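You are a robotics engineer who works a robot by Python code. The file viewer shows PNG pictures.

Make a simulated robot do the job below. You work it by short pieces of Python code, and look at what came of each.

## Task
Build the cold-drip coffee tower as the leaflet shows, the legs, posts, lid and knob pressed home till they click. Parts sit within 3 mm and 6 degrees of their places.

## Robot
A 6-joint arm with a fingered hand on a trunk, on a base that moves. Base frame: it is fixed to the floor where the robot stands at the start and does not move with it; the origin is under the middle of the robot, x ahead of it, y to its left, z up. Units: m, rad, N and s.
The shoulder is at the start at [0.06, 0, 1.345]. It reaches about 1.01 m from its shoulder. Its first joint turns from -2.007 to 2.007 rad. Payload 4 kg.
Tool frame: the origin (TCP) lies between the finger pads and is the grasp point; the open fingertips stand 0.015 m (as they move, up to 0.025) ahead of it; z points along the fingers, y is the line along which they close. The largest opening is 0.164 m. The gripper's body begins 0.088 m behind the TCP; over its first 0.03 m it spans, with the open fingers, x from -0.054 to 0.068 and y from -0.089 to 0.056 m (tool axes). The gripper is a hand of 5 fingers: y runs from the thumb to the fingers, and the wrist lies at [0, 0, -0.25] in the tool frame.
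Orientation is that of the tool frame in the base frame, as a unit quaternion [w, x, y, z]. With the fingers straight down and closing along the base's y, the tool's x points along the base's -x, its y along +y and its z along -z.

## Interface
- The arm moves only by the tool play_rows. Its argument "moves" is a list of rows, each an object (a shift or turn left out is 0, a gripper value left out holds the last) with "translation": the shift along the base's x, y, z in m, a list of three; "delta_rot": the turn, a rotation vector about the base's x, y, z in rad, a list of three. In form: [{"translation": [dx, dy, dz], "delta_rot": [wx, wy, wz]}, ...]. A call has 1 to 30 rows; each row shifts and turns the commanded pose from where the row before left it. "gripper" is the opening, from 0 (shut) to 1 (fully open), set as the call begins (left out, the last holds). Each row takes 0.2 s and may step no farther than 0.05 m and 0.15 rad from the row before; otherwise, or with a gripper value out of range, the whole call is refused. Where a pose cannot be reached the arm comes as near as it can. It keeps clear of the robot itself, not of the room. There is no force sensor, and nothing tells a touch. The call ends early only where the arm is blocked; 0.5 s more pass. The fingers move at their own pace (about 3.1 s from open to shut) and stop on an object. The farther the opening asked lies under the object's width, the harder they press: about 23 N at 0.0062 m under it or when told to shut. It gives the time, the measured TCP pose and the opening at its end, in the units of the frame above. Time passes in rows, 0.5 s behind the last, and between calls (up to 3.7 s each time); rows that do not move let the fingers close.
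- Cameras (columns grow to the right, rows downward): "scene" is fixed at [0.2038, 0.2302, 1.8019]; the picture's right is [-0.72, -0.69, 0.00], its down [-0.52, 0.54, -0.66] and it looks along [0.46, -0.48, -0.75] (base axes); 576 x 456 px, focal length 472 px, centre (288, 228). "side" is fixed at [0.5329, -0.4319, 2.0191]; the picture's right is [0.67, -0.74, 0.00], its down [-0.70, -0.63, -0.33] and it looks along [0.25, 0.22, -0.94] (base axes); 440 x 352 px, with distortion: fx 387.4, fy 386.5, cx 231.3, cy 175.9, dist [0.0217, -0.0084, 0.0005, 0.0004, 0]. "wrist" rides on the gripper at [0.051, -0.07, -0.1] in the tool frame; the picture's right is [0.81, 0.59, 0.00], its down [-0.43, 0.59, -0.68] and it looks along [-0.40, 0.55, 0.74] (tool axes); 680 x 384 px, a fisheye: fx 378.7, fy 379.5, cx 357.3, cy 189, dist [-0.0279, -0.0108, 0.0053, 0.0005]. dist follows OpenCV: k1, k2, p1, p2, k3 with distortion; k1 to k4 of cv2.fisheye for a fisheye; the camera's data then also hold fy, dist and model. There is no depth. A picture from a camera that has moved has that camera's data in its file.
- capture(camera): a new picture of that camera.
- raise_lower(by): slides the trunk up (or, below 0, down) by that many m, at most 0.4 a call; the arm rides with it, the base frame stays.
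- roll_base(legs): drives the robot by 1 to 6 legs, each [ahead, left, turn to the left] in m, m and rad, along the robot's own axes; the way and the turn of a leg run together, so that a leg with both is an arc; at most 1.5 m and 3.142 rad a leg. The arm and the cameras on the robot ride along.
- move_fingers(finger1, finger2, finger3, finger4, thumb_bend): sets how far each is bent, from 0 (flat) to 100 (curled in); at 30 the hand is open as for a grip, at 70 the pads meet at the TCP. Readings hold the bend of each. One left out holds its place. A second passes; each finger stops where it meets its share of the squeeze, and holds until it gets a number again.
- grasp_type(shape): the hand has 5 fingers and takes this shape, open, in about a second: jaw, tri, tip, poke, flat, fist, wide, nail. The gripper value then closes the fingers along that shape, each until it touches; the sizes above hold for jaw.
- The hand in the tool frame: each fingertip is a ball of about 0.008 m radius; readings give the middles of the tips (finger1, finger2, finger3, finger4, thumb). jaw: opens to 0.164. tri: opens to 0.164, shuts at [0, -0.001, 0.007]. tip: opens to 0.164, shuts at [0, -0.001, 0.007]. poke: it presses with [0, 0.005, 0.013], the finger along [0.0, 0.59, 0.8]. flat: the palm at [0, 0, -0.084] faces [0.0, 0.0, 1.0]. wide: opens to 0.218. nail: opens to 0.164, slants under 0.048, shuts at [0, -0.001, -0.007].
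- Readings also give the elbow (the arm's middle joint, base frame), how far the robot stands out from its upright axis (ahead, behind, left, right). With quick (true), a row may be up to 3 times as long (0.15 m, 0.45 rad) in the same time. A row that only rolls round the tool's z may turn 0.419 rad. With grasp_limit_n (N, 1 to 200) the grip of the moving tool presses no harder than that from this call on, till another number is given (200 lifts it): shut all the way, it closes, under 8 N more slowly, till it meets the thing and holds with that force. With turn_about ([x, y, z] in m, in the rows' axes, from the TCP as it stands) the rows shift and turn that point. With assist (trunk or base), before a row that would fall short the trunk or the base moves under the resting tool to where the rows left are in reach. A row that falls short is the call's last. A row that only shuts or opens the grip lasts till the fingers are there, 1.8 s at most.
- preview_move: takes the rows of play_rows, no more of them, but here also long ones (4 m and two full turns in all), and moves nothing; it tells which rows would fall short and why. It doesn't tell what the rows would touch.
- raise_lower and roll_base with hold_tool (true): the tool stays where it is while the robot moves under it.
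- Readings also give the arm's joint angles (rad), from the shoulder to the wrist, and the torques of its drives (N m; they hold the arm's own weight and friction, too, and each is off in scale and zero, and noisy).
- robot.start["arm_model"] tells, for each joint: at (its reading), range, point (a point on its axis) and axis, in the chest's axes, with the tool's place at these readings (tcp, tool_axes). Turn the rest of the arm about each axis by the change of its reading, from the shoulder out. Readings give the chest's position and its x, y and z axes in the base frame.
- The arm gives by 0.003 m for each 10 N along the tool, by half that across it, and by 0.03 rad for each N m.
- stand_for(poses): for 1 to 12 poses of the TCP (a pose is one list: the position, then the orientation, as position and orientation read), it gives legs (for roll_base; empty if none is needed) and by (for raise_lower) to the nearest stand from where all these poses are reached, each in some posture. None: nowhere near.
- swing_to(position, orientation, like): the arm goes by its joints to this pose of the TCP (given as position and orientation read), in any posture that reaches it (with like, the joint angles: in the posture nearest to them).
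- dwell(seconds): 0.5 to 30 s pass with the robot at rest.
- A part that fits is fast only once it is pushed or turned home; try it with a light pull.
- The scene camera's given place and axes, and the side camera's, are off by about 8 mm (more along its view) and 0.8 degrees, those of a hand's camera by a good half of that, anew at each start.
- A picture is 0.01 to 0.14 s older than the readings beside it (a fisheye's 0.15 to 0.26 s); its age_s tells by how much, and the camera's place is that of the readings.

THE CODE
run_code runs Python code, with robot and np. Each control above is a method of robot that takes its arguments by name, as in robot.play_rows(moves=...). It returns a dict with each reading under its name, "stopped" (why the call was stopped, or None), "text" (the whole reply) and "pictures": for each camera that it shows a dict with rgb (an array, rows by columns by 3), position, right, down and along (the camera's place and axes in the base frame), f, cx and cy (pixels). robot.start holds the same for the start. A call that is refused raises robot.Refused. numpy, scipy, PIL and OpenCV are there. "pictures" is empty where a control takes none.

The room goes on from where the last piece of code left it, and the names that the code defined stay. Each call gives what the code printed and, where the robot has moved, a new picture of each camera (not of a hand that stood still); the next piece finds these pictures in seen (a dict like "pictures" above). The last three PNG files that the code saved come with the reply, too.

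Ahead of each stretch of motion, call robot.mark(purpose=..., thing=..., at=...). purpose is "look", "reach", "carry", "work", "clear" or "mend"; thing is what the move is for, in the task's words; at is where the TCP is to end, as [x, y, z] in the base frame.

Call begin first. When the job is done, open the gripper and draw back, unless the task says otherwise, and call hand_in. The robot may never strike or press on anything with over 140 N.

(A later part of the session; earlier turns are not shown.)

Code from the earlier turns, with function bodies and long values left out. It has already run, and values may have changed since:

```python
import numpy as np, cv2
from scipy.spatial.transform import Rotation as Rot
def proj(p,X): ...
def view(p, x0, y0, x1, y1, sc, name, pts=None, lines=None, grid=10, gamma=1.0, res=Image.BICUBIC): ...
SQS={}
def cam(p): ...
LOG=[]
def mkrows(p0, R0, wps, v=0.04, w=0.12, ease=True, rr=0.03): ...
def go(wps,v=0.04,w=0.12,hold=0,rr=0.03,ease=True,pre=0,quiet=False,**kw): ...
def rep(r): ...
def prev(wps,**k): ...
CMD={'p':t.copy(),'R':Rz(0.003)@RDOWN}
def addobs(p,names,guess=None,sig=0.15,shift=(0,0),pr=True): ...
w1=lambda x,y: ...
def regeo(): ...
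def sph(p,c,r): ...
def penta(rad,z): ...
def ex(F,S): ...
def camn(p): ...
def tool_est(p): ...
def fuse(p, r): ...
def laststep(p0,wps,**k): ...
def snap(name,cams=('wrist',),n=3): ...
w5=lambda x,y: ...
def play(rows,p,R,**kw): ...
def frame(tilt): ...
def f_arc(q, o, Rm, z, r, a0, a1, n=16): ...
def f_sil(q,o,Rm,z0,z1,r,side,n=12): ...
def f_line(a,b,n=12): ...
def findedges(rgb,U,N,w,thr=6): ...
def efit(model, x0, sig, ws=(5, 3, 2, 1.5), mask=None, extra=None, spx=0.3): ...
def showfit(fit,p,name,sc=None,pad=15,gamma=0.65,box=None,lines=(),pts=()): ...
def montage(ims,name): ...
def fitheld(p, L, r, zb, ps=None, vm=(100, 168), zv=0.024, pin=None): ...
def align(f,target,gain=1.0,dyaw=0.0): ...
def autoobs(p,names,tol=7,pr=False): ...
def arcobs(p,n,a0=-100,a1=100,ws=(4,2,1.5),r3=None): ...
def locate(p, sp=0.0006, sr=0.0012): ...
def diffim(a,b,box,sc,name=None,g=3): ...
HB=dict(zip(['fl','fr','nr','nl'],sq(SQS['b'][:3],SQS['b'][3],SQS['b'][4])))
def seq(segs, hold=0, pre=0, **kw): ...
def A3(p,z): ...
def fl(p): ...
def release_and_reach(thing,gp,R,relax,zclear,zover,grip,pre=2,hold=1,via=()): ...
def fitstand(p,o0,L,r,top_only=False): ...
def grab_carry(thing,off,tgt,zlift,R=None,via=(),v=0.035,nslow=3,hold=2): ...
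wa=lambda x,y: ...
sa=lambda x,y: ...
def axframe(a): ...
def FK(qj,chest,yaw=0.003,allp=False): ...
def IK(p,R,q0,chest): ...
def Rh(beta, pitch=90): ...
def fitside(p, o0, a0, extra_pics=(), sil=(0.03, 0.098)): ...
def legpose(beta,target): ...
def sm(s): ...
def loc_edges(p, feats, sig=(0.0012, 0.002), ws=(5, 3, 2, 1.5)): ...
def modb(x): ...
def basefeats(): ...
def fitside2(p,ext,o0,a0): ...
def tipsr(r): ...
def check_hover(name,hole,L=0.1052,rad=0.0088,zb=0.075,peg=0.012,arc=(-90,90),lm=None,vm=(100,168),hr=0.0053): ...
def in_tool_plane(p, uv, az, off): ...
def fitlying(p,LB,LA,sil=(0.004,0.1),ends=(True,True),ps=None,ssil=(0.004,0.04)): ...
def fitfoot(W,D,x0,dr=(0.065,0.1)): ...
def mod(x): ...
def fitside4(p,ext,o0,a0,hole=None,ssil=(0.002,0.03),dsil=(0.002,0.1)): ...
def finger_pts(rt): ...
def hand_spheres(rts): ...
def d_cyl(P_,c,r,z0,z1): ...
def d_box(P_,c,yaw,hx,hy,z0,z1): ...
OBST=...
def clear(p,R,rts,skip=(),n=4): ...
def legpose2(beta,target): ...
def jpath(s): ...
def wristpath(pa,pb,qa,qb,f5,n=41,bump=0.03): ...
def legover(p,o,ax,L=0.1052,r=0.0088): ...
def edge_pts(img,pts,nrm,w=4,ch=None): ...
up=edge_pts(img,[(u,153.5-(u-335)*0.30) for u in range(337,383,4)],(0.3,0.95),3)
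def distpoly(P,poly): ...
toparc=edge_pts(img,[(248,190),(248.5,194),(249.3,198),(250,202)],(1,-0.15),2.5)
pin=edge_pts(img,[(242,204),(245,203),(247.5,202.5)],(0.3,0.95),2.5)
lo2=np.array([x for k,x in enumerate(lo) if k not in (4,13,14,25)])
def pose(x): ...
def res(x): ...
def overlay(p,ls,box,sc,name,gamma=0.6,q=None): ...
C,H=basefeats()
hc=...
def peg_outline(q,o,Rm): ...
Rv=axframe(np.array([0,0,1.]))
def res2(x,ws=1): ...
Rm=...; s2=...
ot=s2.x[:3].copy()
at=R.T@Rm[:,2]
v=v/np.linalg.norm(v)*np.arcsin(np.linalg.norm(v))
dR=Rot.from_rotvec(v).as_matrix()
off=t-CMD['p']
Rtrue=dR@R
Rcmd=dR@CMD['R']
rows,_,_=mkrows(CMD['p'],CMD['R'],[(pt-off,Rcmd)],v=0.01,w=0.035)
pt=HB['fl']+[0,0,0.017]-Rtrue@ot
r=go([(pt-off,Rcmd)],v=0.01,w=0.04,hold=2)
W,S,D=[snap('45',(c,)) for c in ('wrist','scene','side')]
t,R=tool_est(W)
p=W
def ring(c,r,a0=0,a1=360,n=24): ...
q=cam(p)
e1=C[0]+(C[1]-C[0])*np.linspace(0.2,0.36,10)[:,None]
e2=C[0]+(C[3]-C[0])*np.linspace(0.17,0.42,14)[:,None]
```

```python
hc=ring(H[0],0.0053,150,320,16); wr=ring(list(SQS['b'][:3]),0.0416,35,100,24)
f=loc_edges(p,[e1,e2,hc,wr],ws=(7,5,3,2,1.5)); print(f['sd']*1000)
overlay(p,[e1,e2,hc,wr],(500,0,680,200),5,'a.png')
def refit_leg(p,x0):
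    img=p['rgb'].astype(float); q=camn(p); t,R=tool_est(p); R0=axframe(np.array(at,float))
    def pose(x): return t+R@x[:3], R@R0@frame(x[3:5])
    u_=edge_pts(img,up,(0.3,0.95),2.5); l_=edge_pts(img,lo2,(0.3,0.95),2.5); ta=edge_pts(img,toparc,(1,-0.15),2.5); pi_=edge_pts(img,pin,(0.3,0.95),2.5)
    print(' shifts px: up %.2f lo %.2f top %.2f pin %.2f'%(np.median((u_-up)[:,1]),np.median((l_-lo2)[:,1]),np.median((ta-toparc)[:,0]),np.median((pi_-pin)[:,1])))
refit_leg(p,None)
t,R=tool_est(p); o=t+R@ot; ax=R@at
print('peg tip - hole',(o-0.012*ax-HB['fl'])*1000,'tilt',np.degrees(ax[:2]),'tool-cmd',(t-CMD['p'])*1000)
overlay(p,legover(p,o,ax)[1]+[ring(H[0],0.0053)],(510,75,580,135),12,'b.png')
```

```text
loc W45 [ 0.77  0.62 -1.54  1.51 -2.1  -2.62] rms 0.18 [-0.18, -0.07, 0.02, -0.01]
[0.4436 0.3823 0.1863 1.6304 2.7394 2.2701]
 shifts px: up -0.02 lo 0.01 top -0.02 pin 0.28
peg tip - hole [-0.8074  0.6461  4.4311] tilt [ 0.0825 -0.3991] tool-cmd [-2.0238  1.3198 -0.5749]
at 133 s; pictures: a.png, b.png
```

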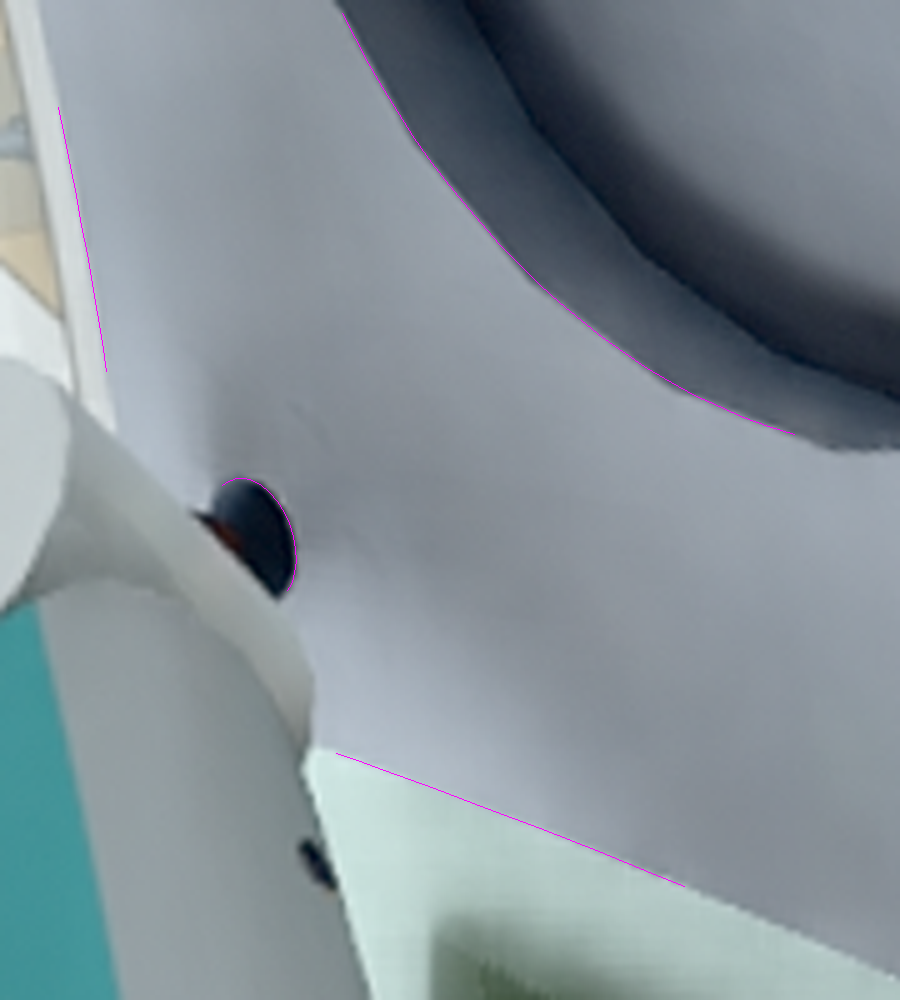

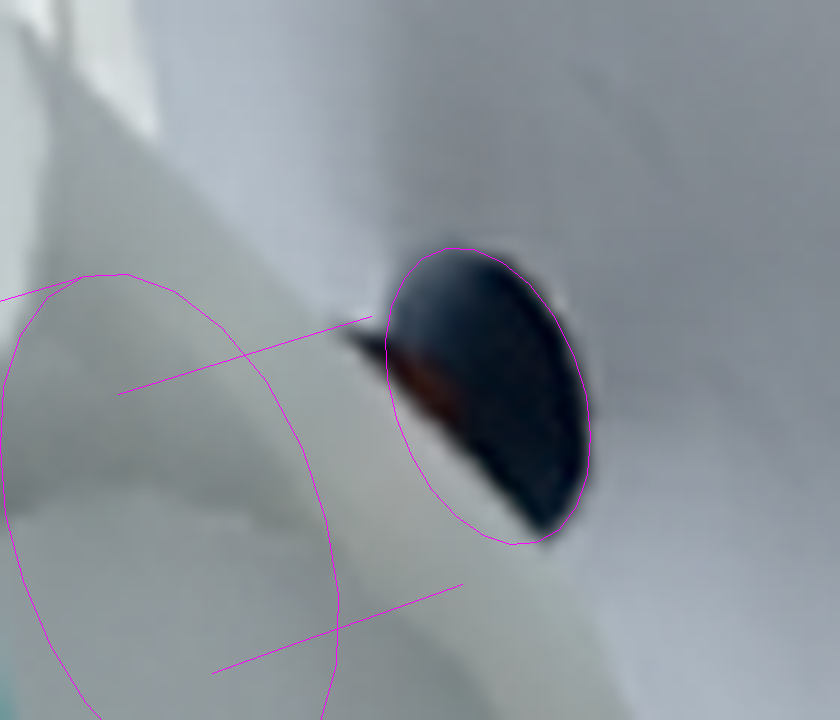

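```python
p0=CMD['p']+[0.0008,-0.00065,0]; Rc=CMD['R']
r=seq([([(p0+[0,0,-0.001],Rc)],dict(v=0.002,ease=False)),([(p0+[0,0,-0.0115],Rc)],dict(v=0.002,ease=False))],hold=2)
W=snap('46',('wrist',)); p=W
print(r['bend'],np.array(r['fingertips'])*1000)
refit_leg(p,None)
e1=C[0]+(C[1]-C[0])*np.linspace(0.22,0.36,10)[:,None]; e2=C[0]+(C[3]-C[0])*np.linspace(0.27,0.5,14)[:,None]
f=loc_edges(p,[e1,e2,wr],ws=(7,5,3,2,1.5)); t,R=tool_est(p); o=t+R@ot; ax=R@at
print('peg tip - hole',(o-0.012*ax-HB['fl'])*1000,'tilt',np.degrees(ax[:2]),'tool-cmd',(t-CMD['p'])*1000)
overlay(W,legover(W,o,ax)[1]+[ring(H[0],0.0053),e1,e2,wr],(200,0,680,260),3,'a.png')
```

```text
t 134.9 cmd [0.9025 0.0422 1.0009] read-cmd [1.  1.7 0.3] rot [ 5.   1.  -6.5] gap 0.0105
   bend [62.0, 63.0, 67.0, 75.0, 67.0] tq [-0.8, -25.51, -0.27, -5.99, -0.46, -1.28, -0.08] q [-0.897, 1.175, 0.0, 1.571, 1.176, -1.042, -2.445] chest [0.2767, -0.3451, 1.3444]
   snap 46 cam-cmd [-1.  -0.5  1.2] rot [ 7.8 -0.6 -2.6]
[62.0, 63.0, 67.0, 75.0, 67.0] [[ 24.4  -6.2   6.3]
 [  9.8  20.5   6.6]
 [ -9.8   7.7   7.7]
 [-24.2  -8.1 -30.9]
 [ -0.4 -14.6   6.8]]
 shifts px: up 0.03 lo -0.02 top -0.05 pin 0.20
  loc W46 [ 0.69  1.03 -1.14  0.24 -0.83  0.08] rms 0.16 [0.04, -0.02, -0.02]
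peg tip - hole [ 0.4429 -0.4517 -5.9668] tilt [-0.0268 -0.3771] tool-cmd [-1.7323  0.8991  0.5369]
at 135 s; pictures: scene, wrist, side, a.png
```

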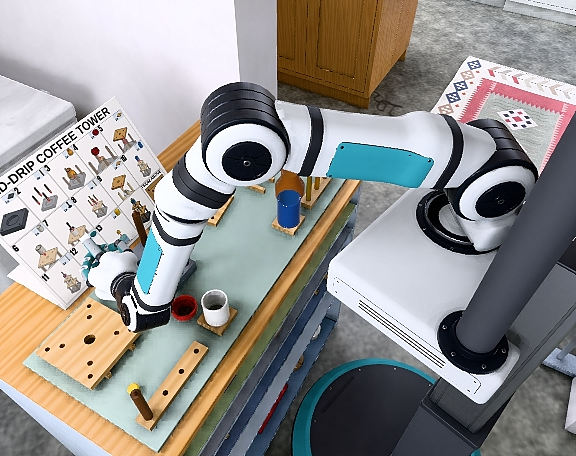

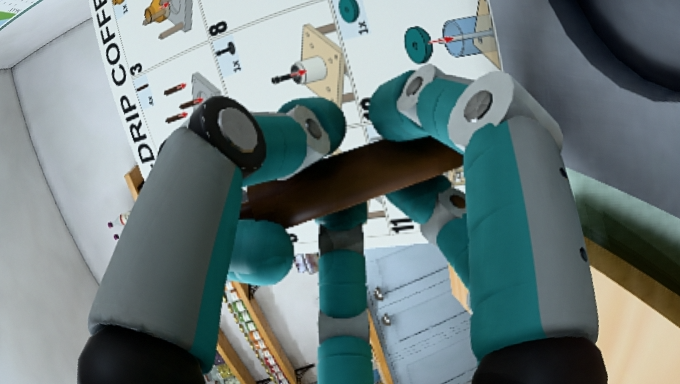

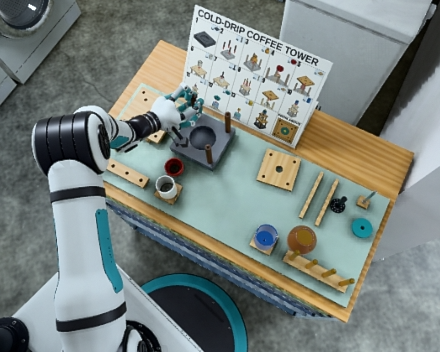

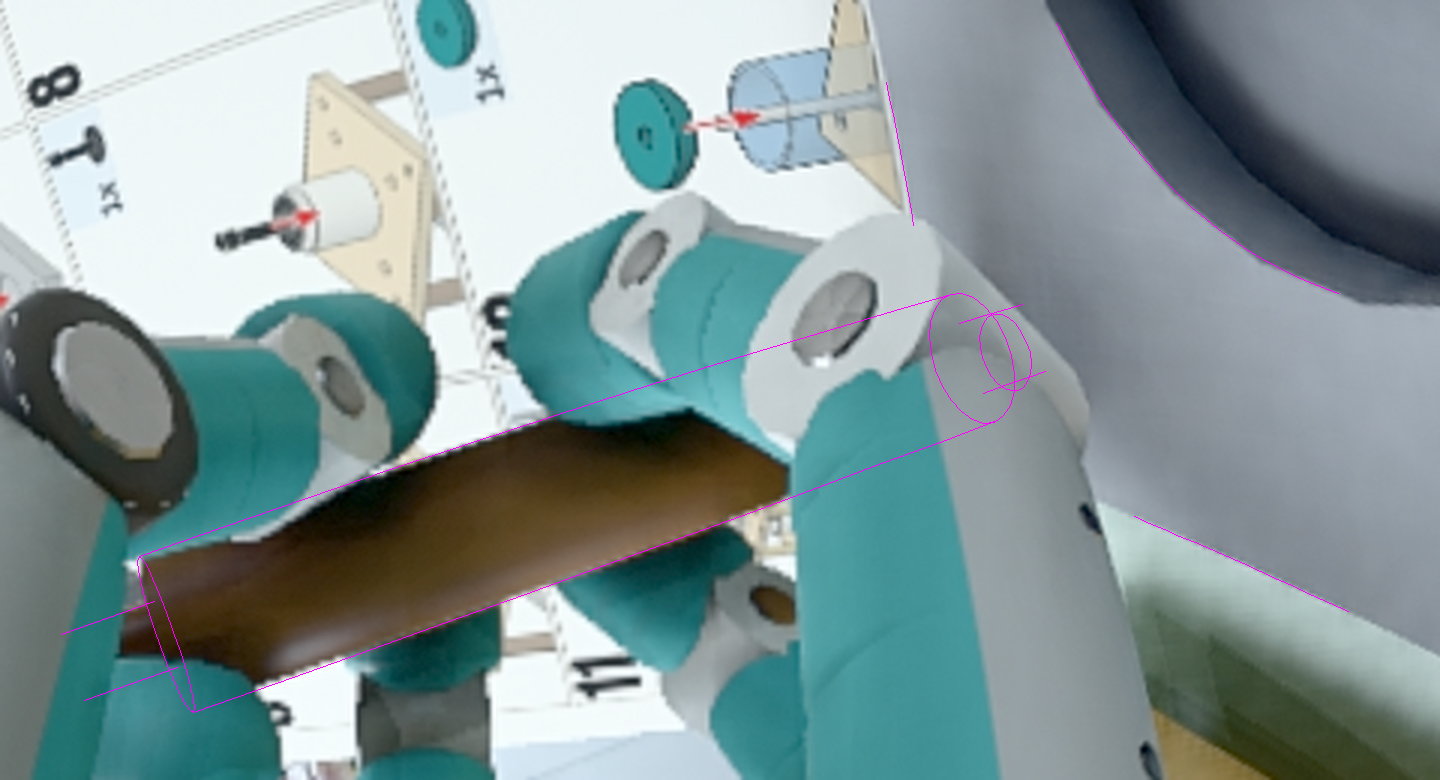

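```python
robot.mark(purpose='work',thing='third leg',at=[0.9004,0.0441,0.992])
p1_=CMD['p']+[-0.0002,0.0002,-0.0102]
r=go([(p1_,Rc)],v=0.002,ease=False,hold=2)
W=snap('47',('wrist',)); p=W
print(r['bend'],np.array(r['fingertips'])*1000)
refit_leg(p,None)
e1=C[0]+(C[1]-C[0])*np.linspace(0.3,0.38,8)[:,None]; e2=C[0]+(C[3]-C[0])*np.linspace(0.34,0.55,14)[:,None]
f=loc_edges(p,[e1,e2,wr],ws=(7,5,3,2,1.5)); t,R=tool_est(p); o=t+R@ot; ax=R@at
print('shoulder - hole',(o-HB['fl'])*1000,'tilt',np.degrees(ax[:2]),'tool-cmd',(t-CMD['p'])*1000)
overlay(W,legover(W,o,ax)[1]+[ring(H[0],0.0053),e1,e2,wr],(200,0,680,260),3,'a.png')
```

```text
t 136.9 cmd [0.9023 0.0424 0.9907] read-cmd [ 1.4  0.8 -0.8] rot [ 7.1 -0.8 -2. ] gap 0.0054
   bend [64.0, 63.0, 67.0, 76.0, 66.0] tq [-0.85, -24.82, -0.26, -5.22, -0.3, -0.85, -0.11] q [-0.897, 1.201, 0.0, 1.55, 1.171, -1.045, -2.438] chest [0.2767, -0.3452, 1.3444]
   snap 47 cam-cmd [0.7 1.6 1.1] rot [ 4.  -1.2 -2.2]
[64.0, 63.0, 67.0, 76.0, 66.0] [[ 18.7  -7.6   7. ]
 [ 10.2  19.6   6.1]
 [ -9.8   7.7   7.7]
 [-26.3  -8.6 -31.8]
 [ -0.8 -13.9   6.2]]
 shifts px: up -1.94 lo -1.81 top 0.95 pin -1.60
  loc W47 [ 0.16  1.49 -2.39  0.2  -5.11 -0.88] rms 0.19 [-0.13, -0.03, -0.05]
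shoulder - hole [-0.1459 -0.3604 -4.4368] tilt [ 0.1399 -0.2114] tool-cmd [-1.9141  1.0985  0.2421]
at 137 s; pictures: scene, wrist, side, a.png
```

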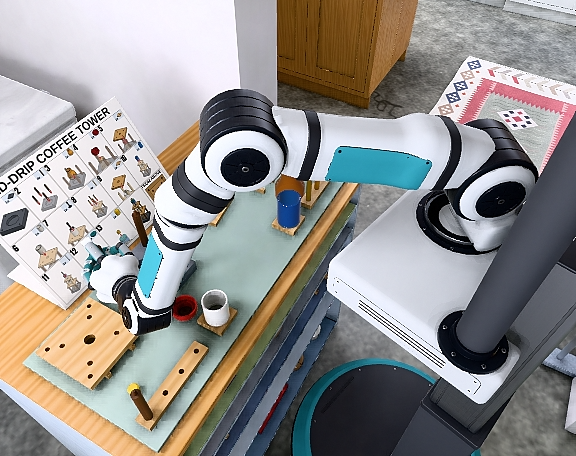

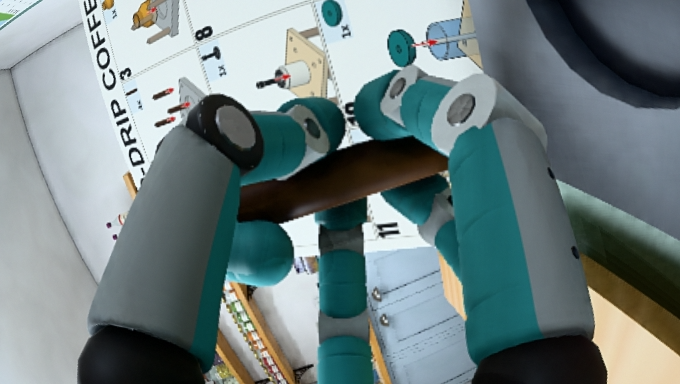

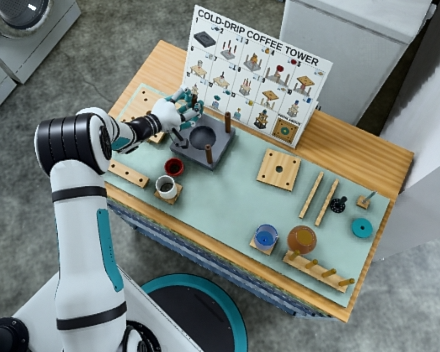

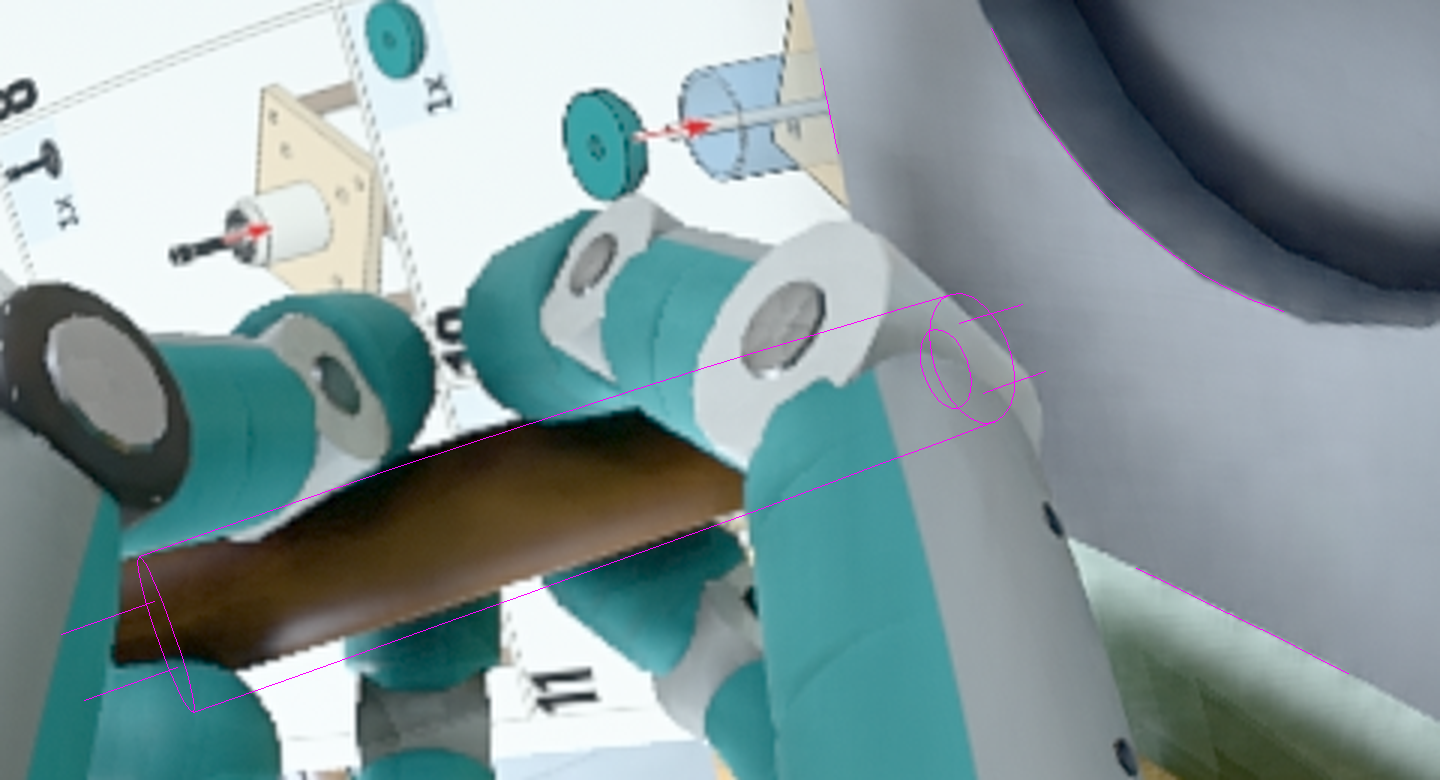

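```python
overlay(W,legover(W,HB['fl'],np.array([0,0,1.]))[1],(200,60,600,260),4,'a.png')
q=camn(W); img=W['rgb'].astype(float)
for s_,zz in ((1,None),(-1,None)):
    uv=proj(q,f_sil(q,HB['fl'],Rv,0.04,0.095,0.0088,s_,12)); e=edge_pts(img,uv,(0.3,0.95),4); print(s_,np.round(uv[:,0]),np.round((e-uv)@[0.3,0.95],1))
t,R=tool_est(W); ot_s=R.T@(HB['fl']-t); at_s=R.T@[0,0,1.]
print('tip dist',[round(np.linalg.norm(np.cross(x-ot_s,at_s))*1000,1) for x in np.array(r['fingertips'])],[round((x-ot_s)@at_s*1000,1) for x in np.array(r['fingertips'])])
print(ot_s,at_s)
S=snap('47',('scene',)); D=snap('47',('side',))
overlay(S,legover(S,HB['fl'],np.array([0,0,1.]))[1],(70,220,160,300),10,'b.png')
overlay(D,legover(D,HB['fl'],np.array([0,0,1.]))[1],(165,80,215,130),16,'c.png')
```

```text
1 [418. 405. 392. 378. 364. 350. 336. 322. 307. 292. 278. 263.] [-2.5  3.4  1.1 -2.5 -3.5 -3.5 -3.5 -3.4 -0.3  3.4  3.5 -0.1]
-1 [435. 422. 409. 396. 382. 368. 354. 339. 325. 311. 296. 281.] [-2.4 -3.4 -3.3 -3.4 -1.9 -3.4  1.7 -3.4  3.2 -1.   0.6 -3.1]
tip dist [np.float64(14.4), np.float64(16.5), np.float64(20.5), np.float64(17.3), np.float64(16.1)] [np.float64(53.9), np.float64(49.2), np.float64(70.5), np.float64(104.9), np.float64(73.2)]
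[0.0599 0.0284 0.0183] [-0.8285 -0.4446 -0.3406]
at 137 s; pictures: a.png, b.png, c.png
```

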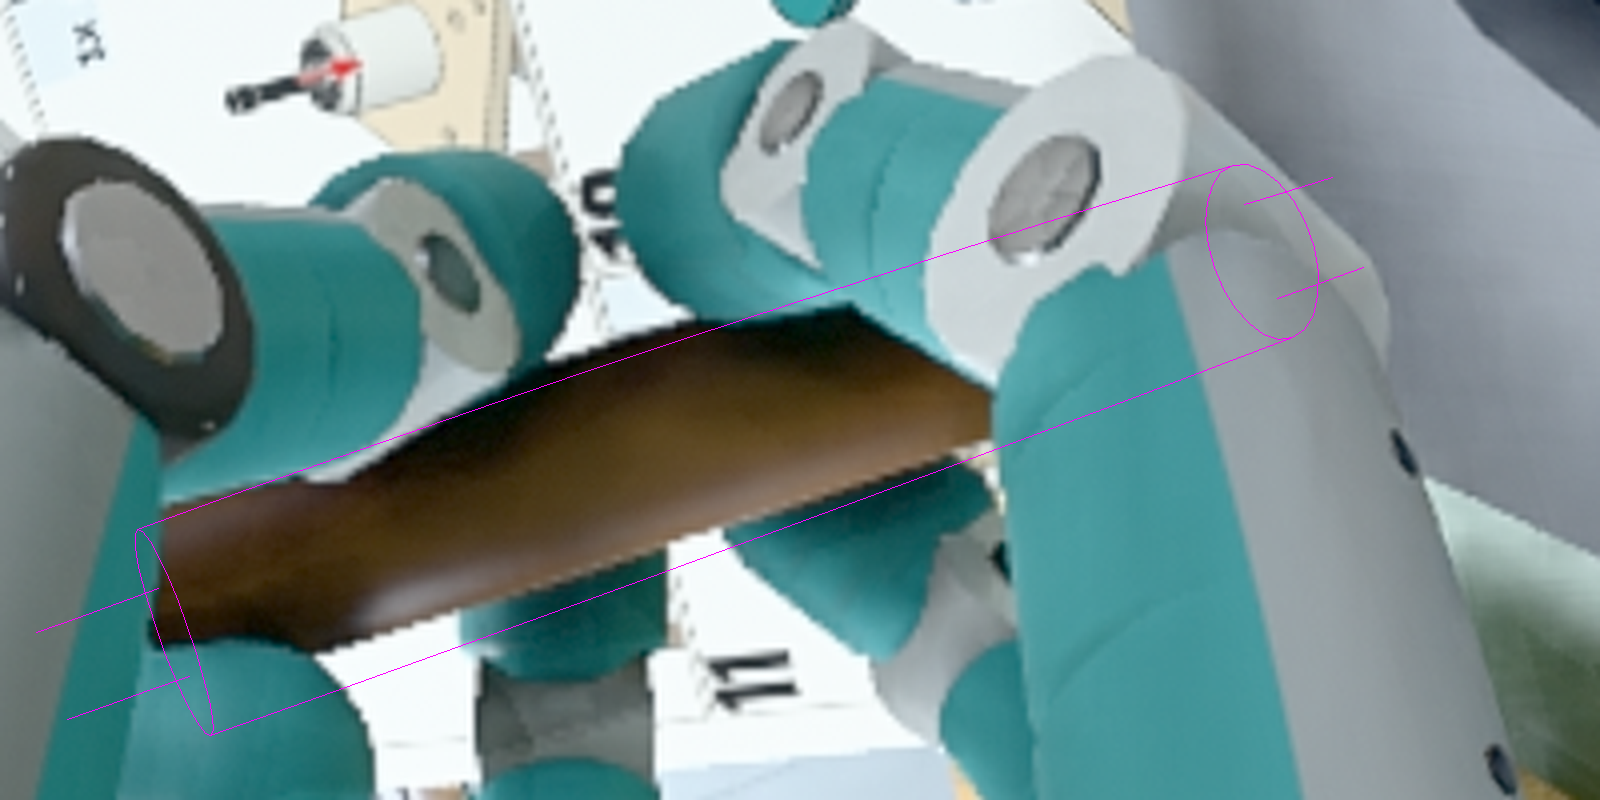

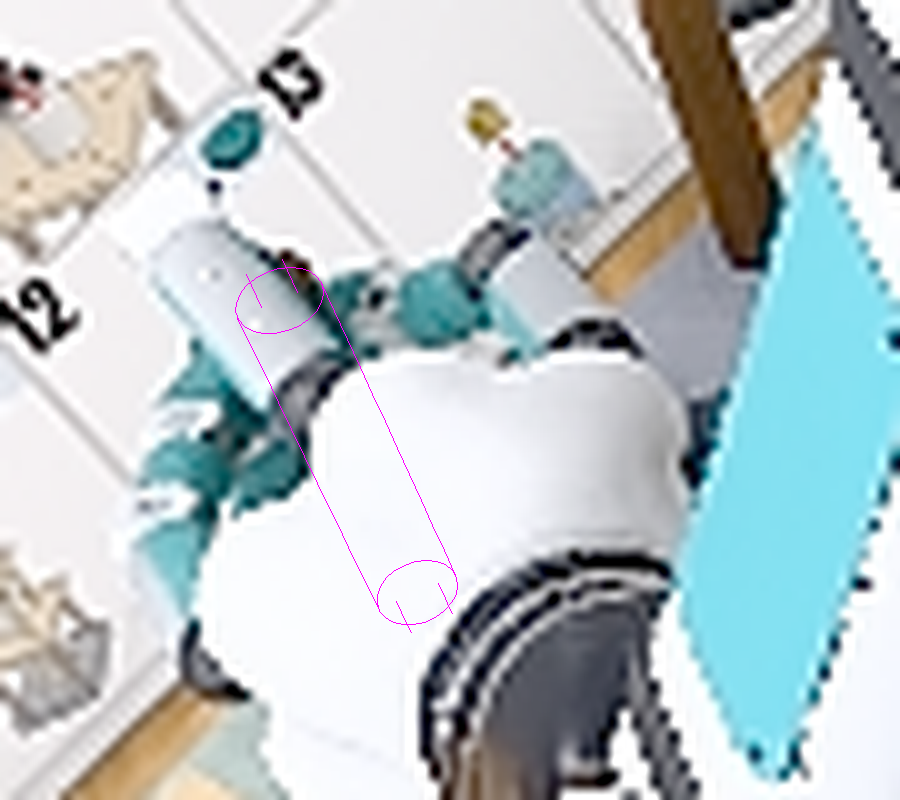

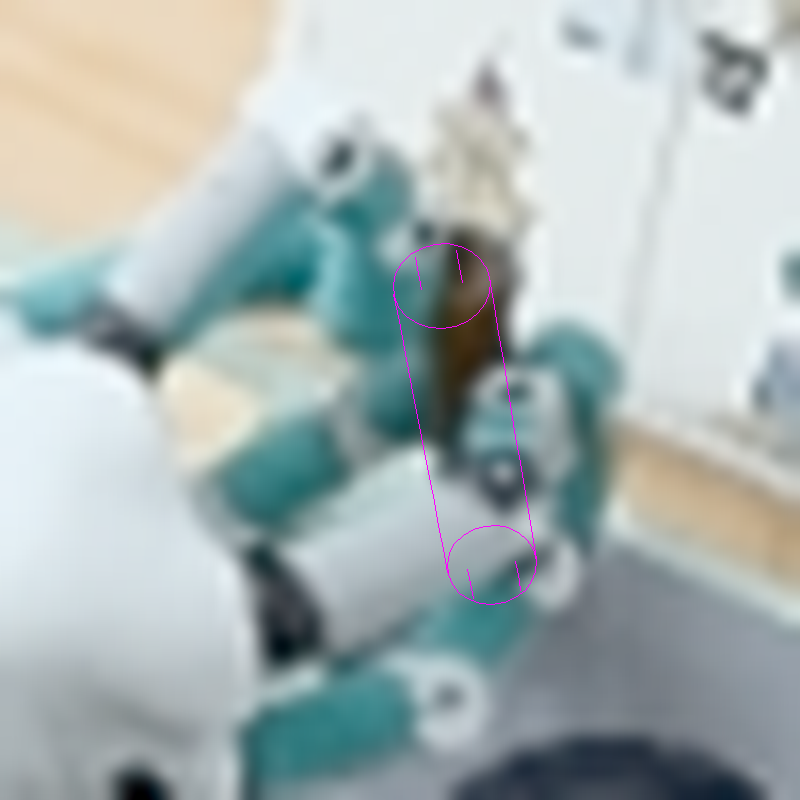

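```python
r=robot.move_fingers(finger1=68,finger2=68,finger3=71,thumb_bend=69); r['cmd']=(CMD['p'].copy(),CMD['R'].copy()); LOG.append(r); rep(r)
print(np.array(r['fingertips'])*1000)
W=snap('48',('wrist',)); p=W
f=loc_edges(p,[e1,e2,wr],ws=(7,5,3,2,1.5)); t,R=tool_est(p); print('tool-cmd',(t-CMD['p'])*1000)
overlay(W,legover(W,HB['fl'],np.array([0,0,1.]))[1],(200,60,600,260),4,'a.png')
```

```text
t 138.4 cmd [0.9023 0.0424 0.9907] read-cmd [-0.2  2.4 -0.5] rot [ 0.8  0.2 -4.1] gap 0.0050
   bend [63.0, 63.0, 70.0, 76.0, 68.0] tq [1.52, -24.64, -0.36, -4.94, 0.31, -1.3, -0.11] q [-0.897, 1.203, 0.0, 1.548, 1.173, -1.045, -2.445] chest [0.2769, -0.3453, 1.3439]
[[ 18.6  -6.5   8.4]
 [ 10.8  18.1   7.5]
 [ -5.    5.8   5.3]
 [-25.7  -8.  -32.7]
 [ -0.2 -15.1   8.1]]
   snap 48 cam-cmd [-1.2  2.   0.1] rot [ 2.6 -1.9 -0.8]
  loc W48 [-0.05  0.05 -2.06  0.61 -0.6  -0.06] rms 0.15 [-0.04, 0.0, -0.07]
tool-cmd [-2.4328  1.064   0.12  ]
at 138 s; pictures: scene, wrist, side, a.png
```

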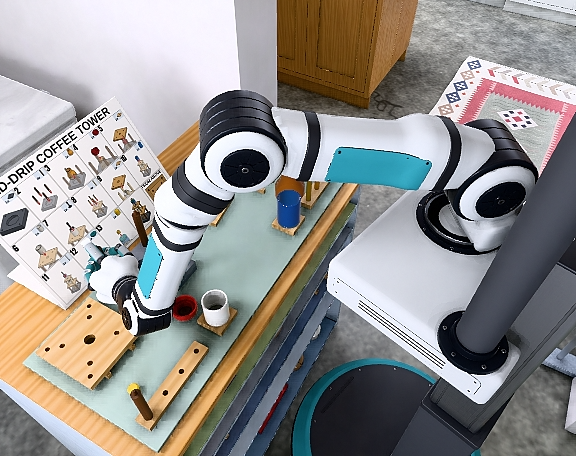

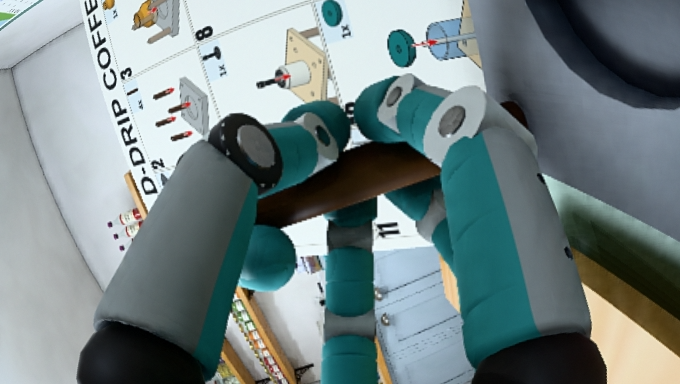

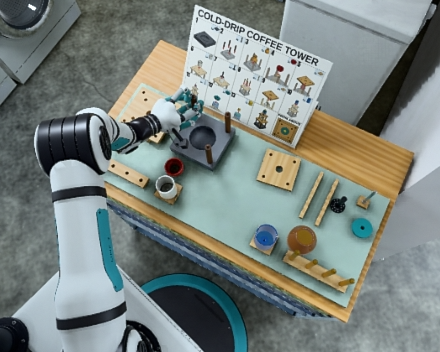

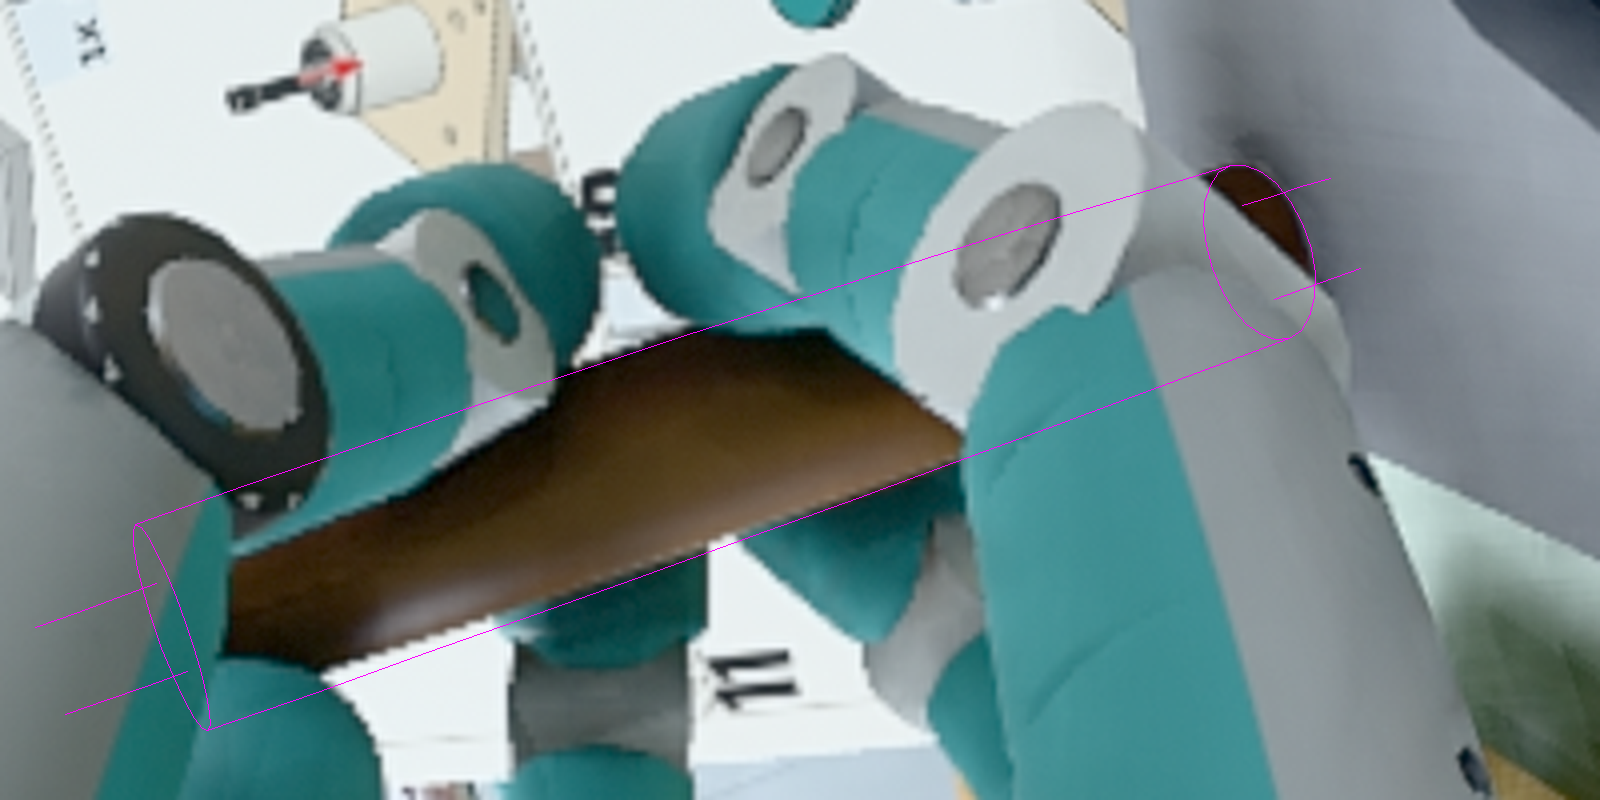

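```python
pn=CMD['p'].copy()
r=go([(pn+[0,0,-0.0038],Rc)],v=0.0013,ease=False,hold=2)
print(np.array(r['fingertips'])*1000)
W=snap('49',('wrist',)); p=W
f=loc_edges(p,[e1,e2,wr],ws=(7,5,3,2,1.5)); t,R=tool_est(p); print('tool-cmd',(t-CMD['p'])*1000)
overlay(W,legover(W,HB['fl'],np.array([0,0,1.]))[1],(200,60,600,260),4,'a.png')
```

```text
t 139.5 cmd [0.9023 0.0424 0.9869] read-cmd [0.6 2.6 2.7] rot [ 2.5 -6.  -4.3] gap 0.0040
   bend [64.0, 63.0, 70.0, 76.0, 70.0] tq [-0.37, -19.54, -0.35, -3.14, 0.28, 0.83, -0.12] q [-0.897, 1.21, 0.0, 1.541, 1.173, -1.051, -2.443] chest [0.2759, -0.3467, 1.344]
[[ 17.5  -7.4   8.4]
 [ 10.8  18.1   7.5]
 [ -3.5   7.8   7. ]
 [-25.5  -8.  -34.4]
 [  0.3 -10.8   7.7]]
   snap 49 cam-cmd [-0.5  1.2  3.6] rot [ 1.1 -5.7 -3.4]
  loc W49 [ 0.36  0.67 -1.95  0.68 -2.52 -0.69] rms 0.17 [-0.08, -0.05, 0.03]
tool-cmd [-2.1365  1.4352  3.0349]
at 140 s; pictures: scene, wrist, side, a.png
```

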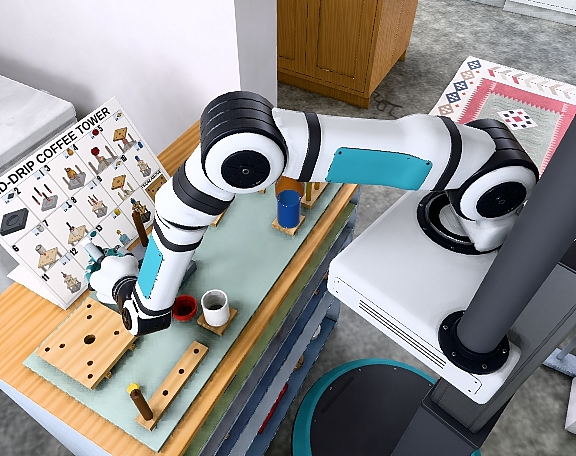

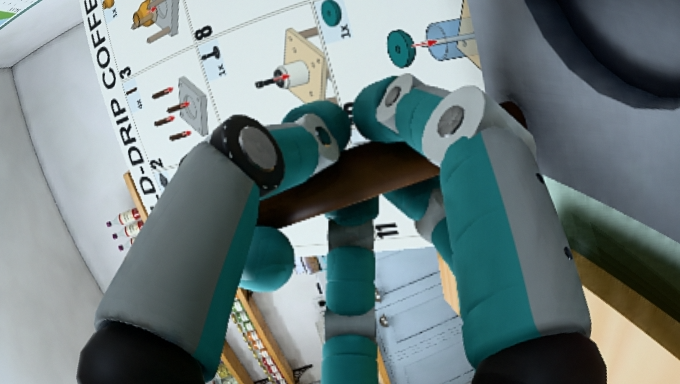

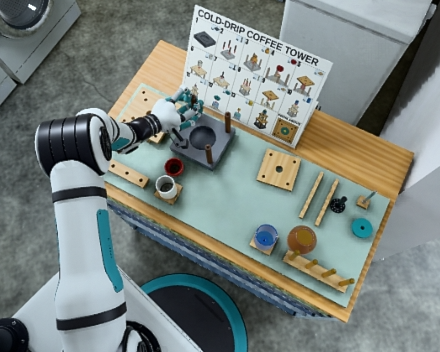

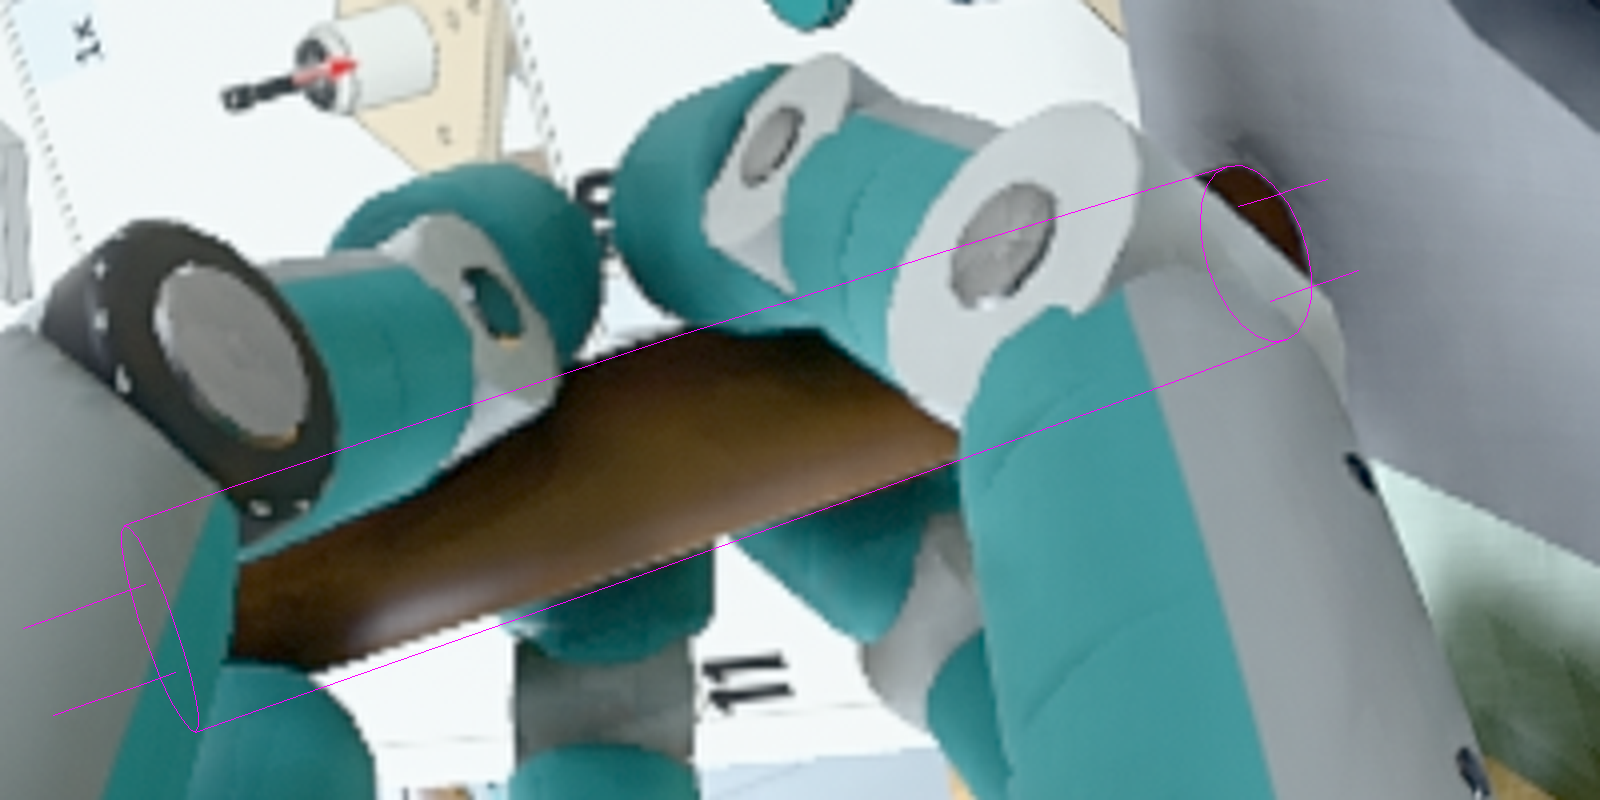

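```python
r=go([(pn+[0,0,0.0025],Rc)],v=0.0021,ease=False,hold=2)
print(np.array(r['fingertips'])*1000)
W=snap('50',('wrist',)); p=W
f=loc_edges(p,[e1,e2,wr],ws=(7,5,3,2,1.5)); t,R=tool_est(p); print('tool-cmd',(t-CMD['p'])*1000)
overlay(W,legover(W,HB['fl'],np.array([0,0,1.]))[1],(200,60,600,260),4,'a.png')
```

```text
t 140.6 cmd [0.9023 0.0424 0.9932] read-cmd [ 1.4 -0.3 -1.7] rot [-1.3 -0.7 -7.9] gap 0.0041
   bend [64.0, 63.0, 70.0, 77.0, 70.0] tq [-0.7, -27.61, -0.54, -5.49, -0.34, -1.77, -0.1] q [-0.897, 1.199, 0.0, 1.555, 1.173, -1.049, -2.442] chest [0.2778, -0.3446, 1.3443]
[[ 19.8  -5.2   7.7]
 [ 10.9  19.8   7.5]
 [ -2.2   8.3   7.8]
 [-24.9  -6.5 -33.8]
 [  0.3 -10.8   7.7]]
   snap 50 cam-cmd [-0.1  0.2 -0.5] rot [ 0.1 -1.2 -2.7]
  loc W50 [ 1.11  1.62 -1.74  0.84 -5.34 -0.41] rms 0.13 [-0.04, -0.02, -0.03]
tool-cmd [-2.2036  0.6146 -1.9395]
at 141 s; pictures: scene, wrist, side, a.png
```

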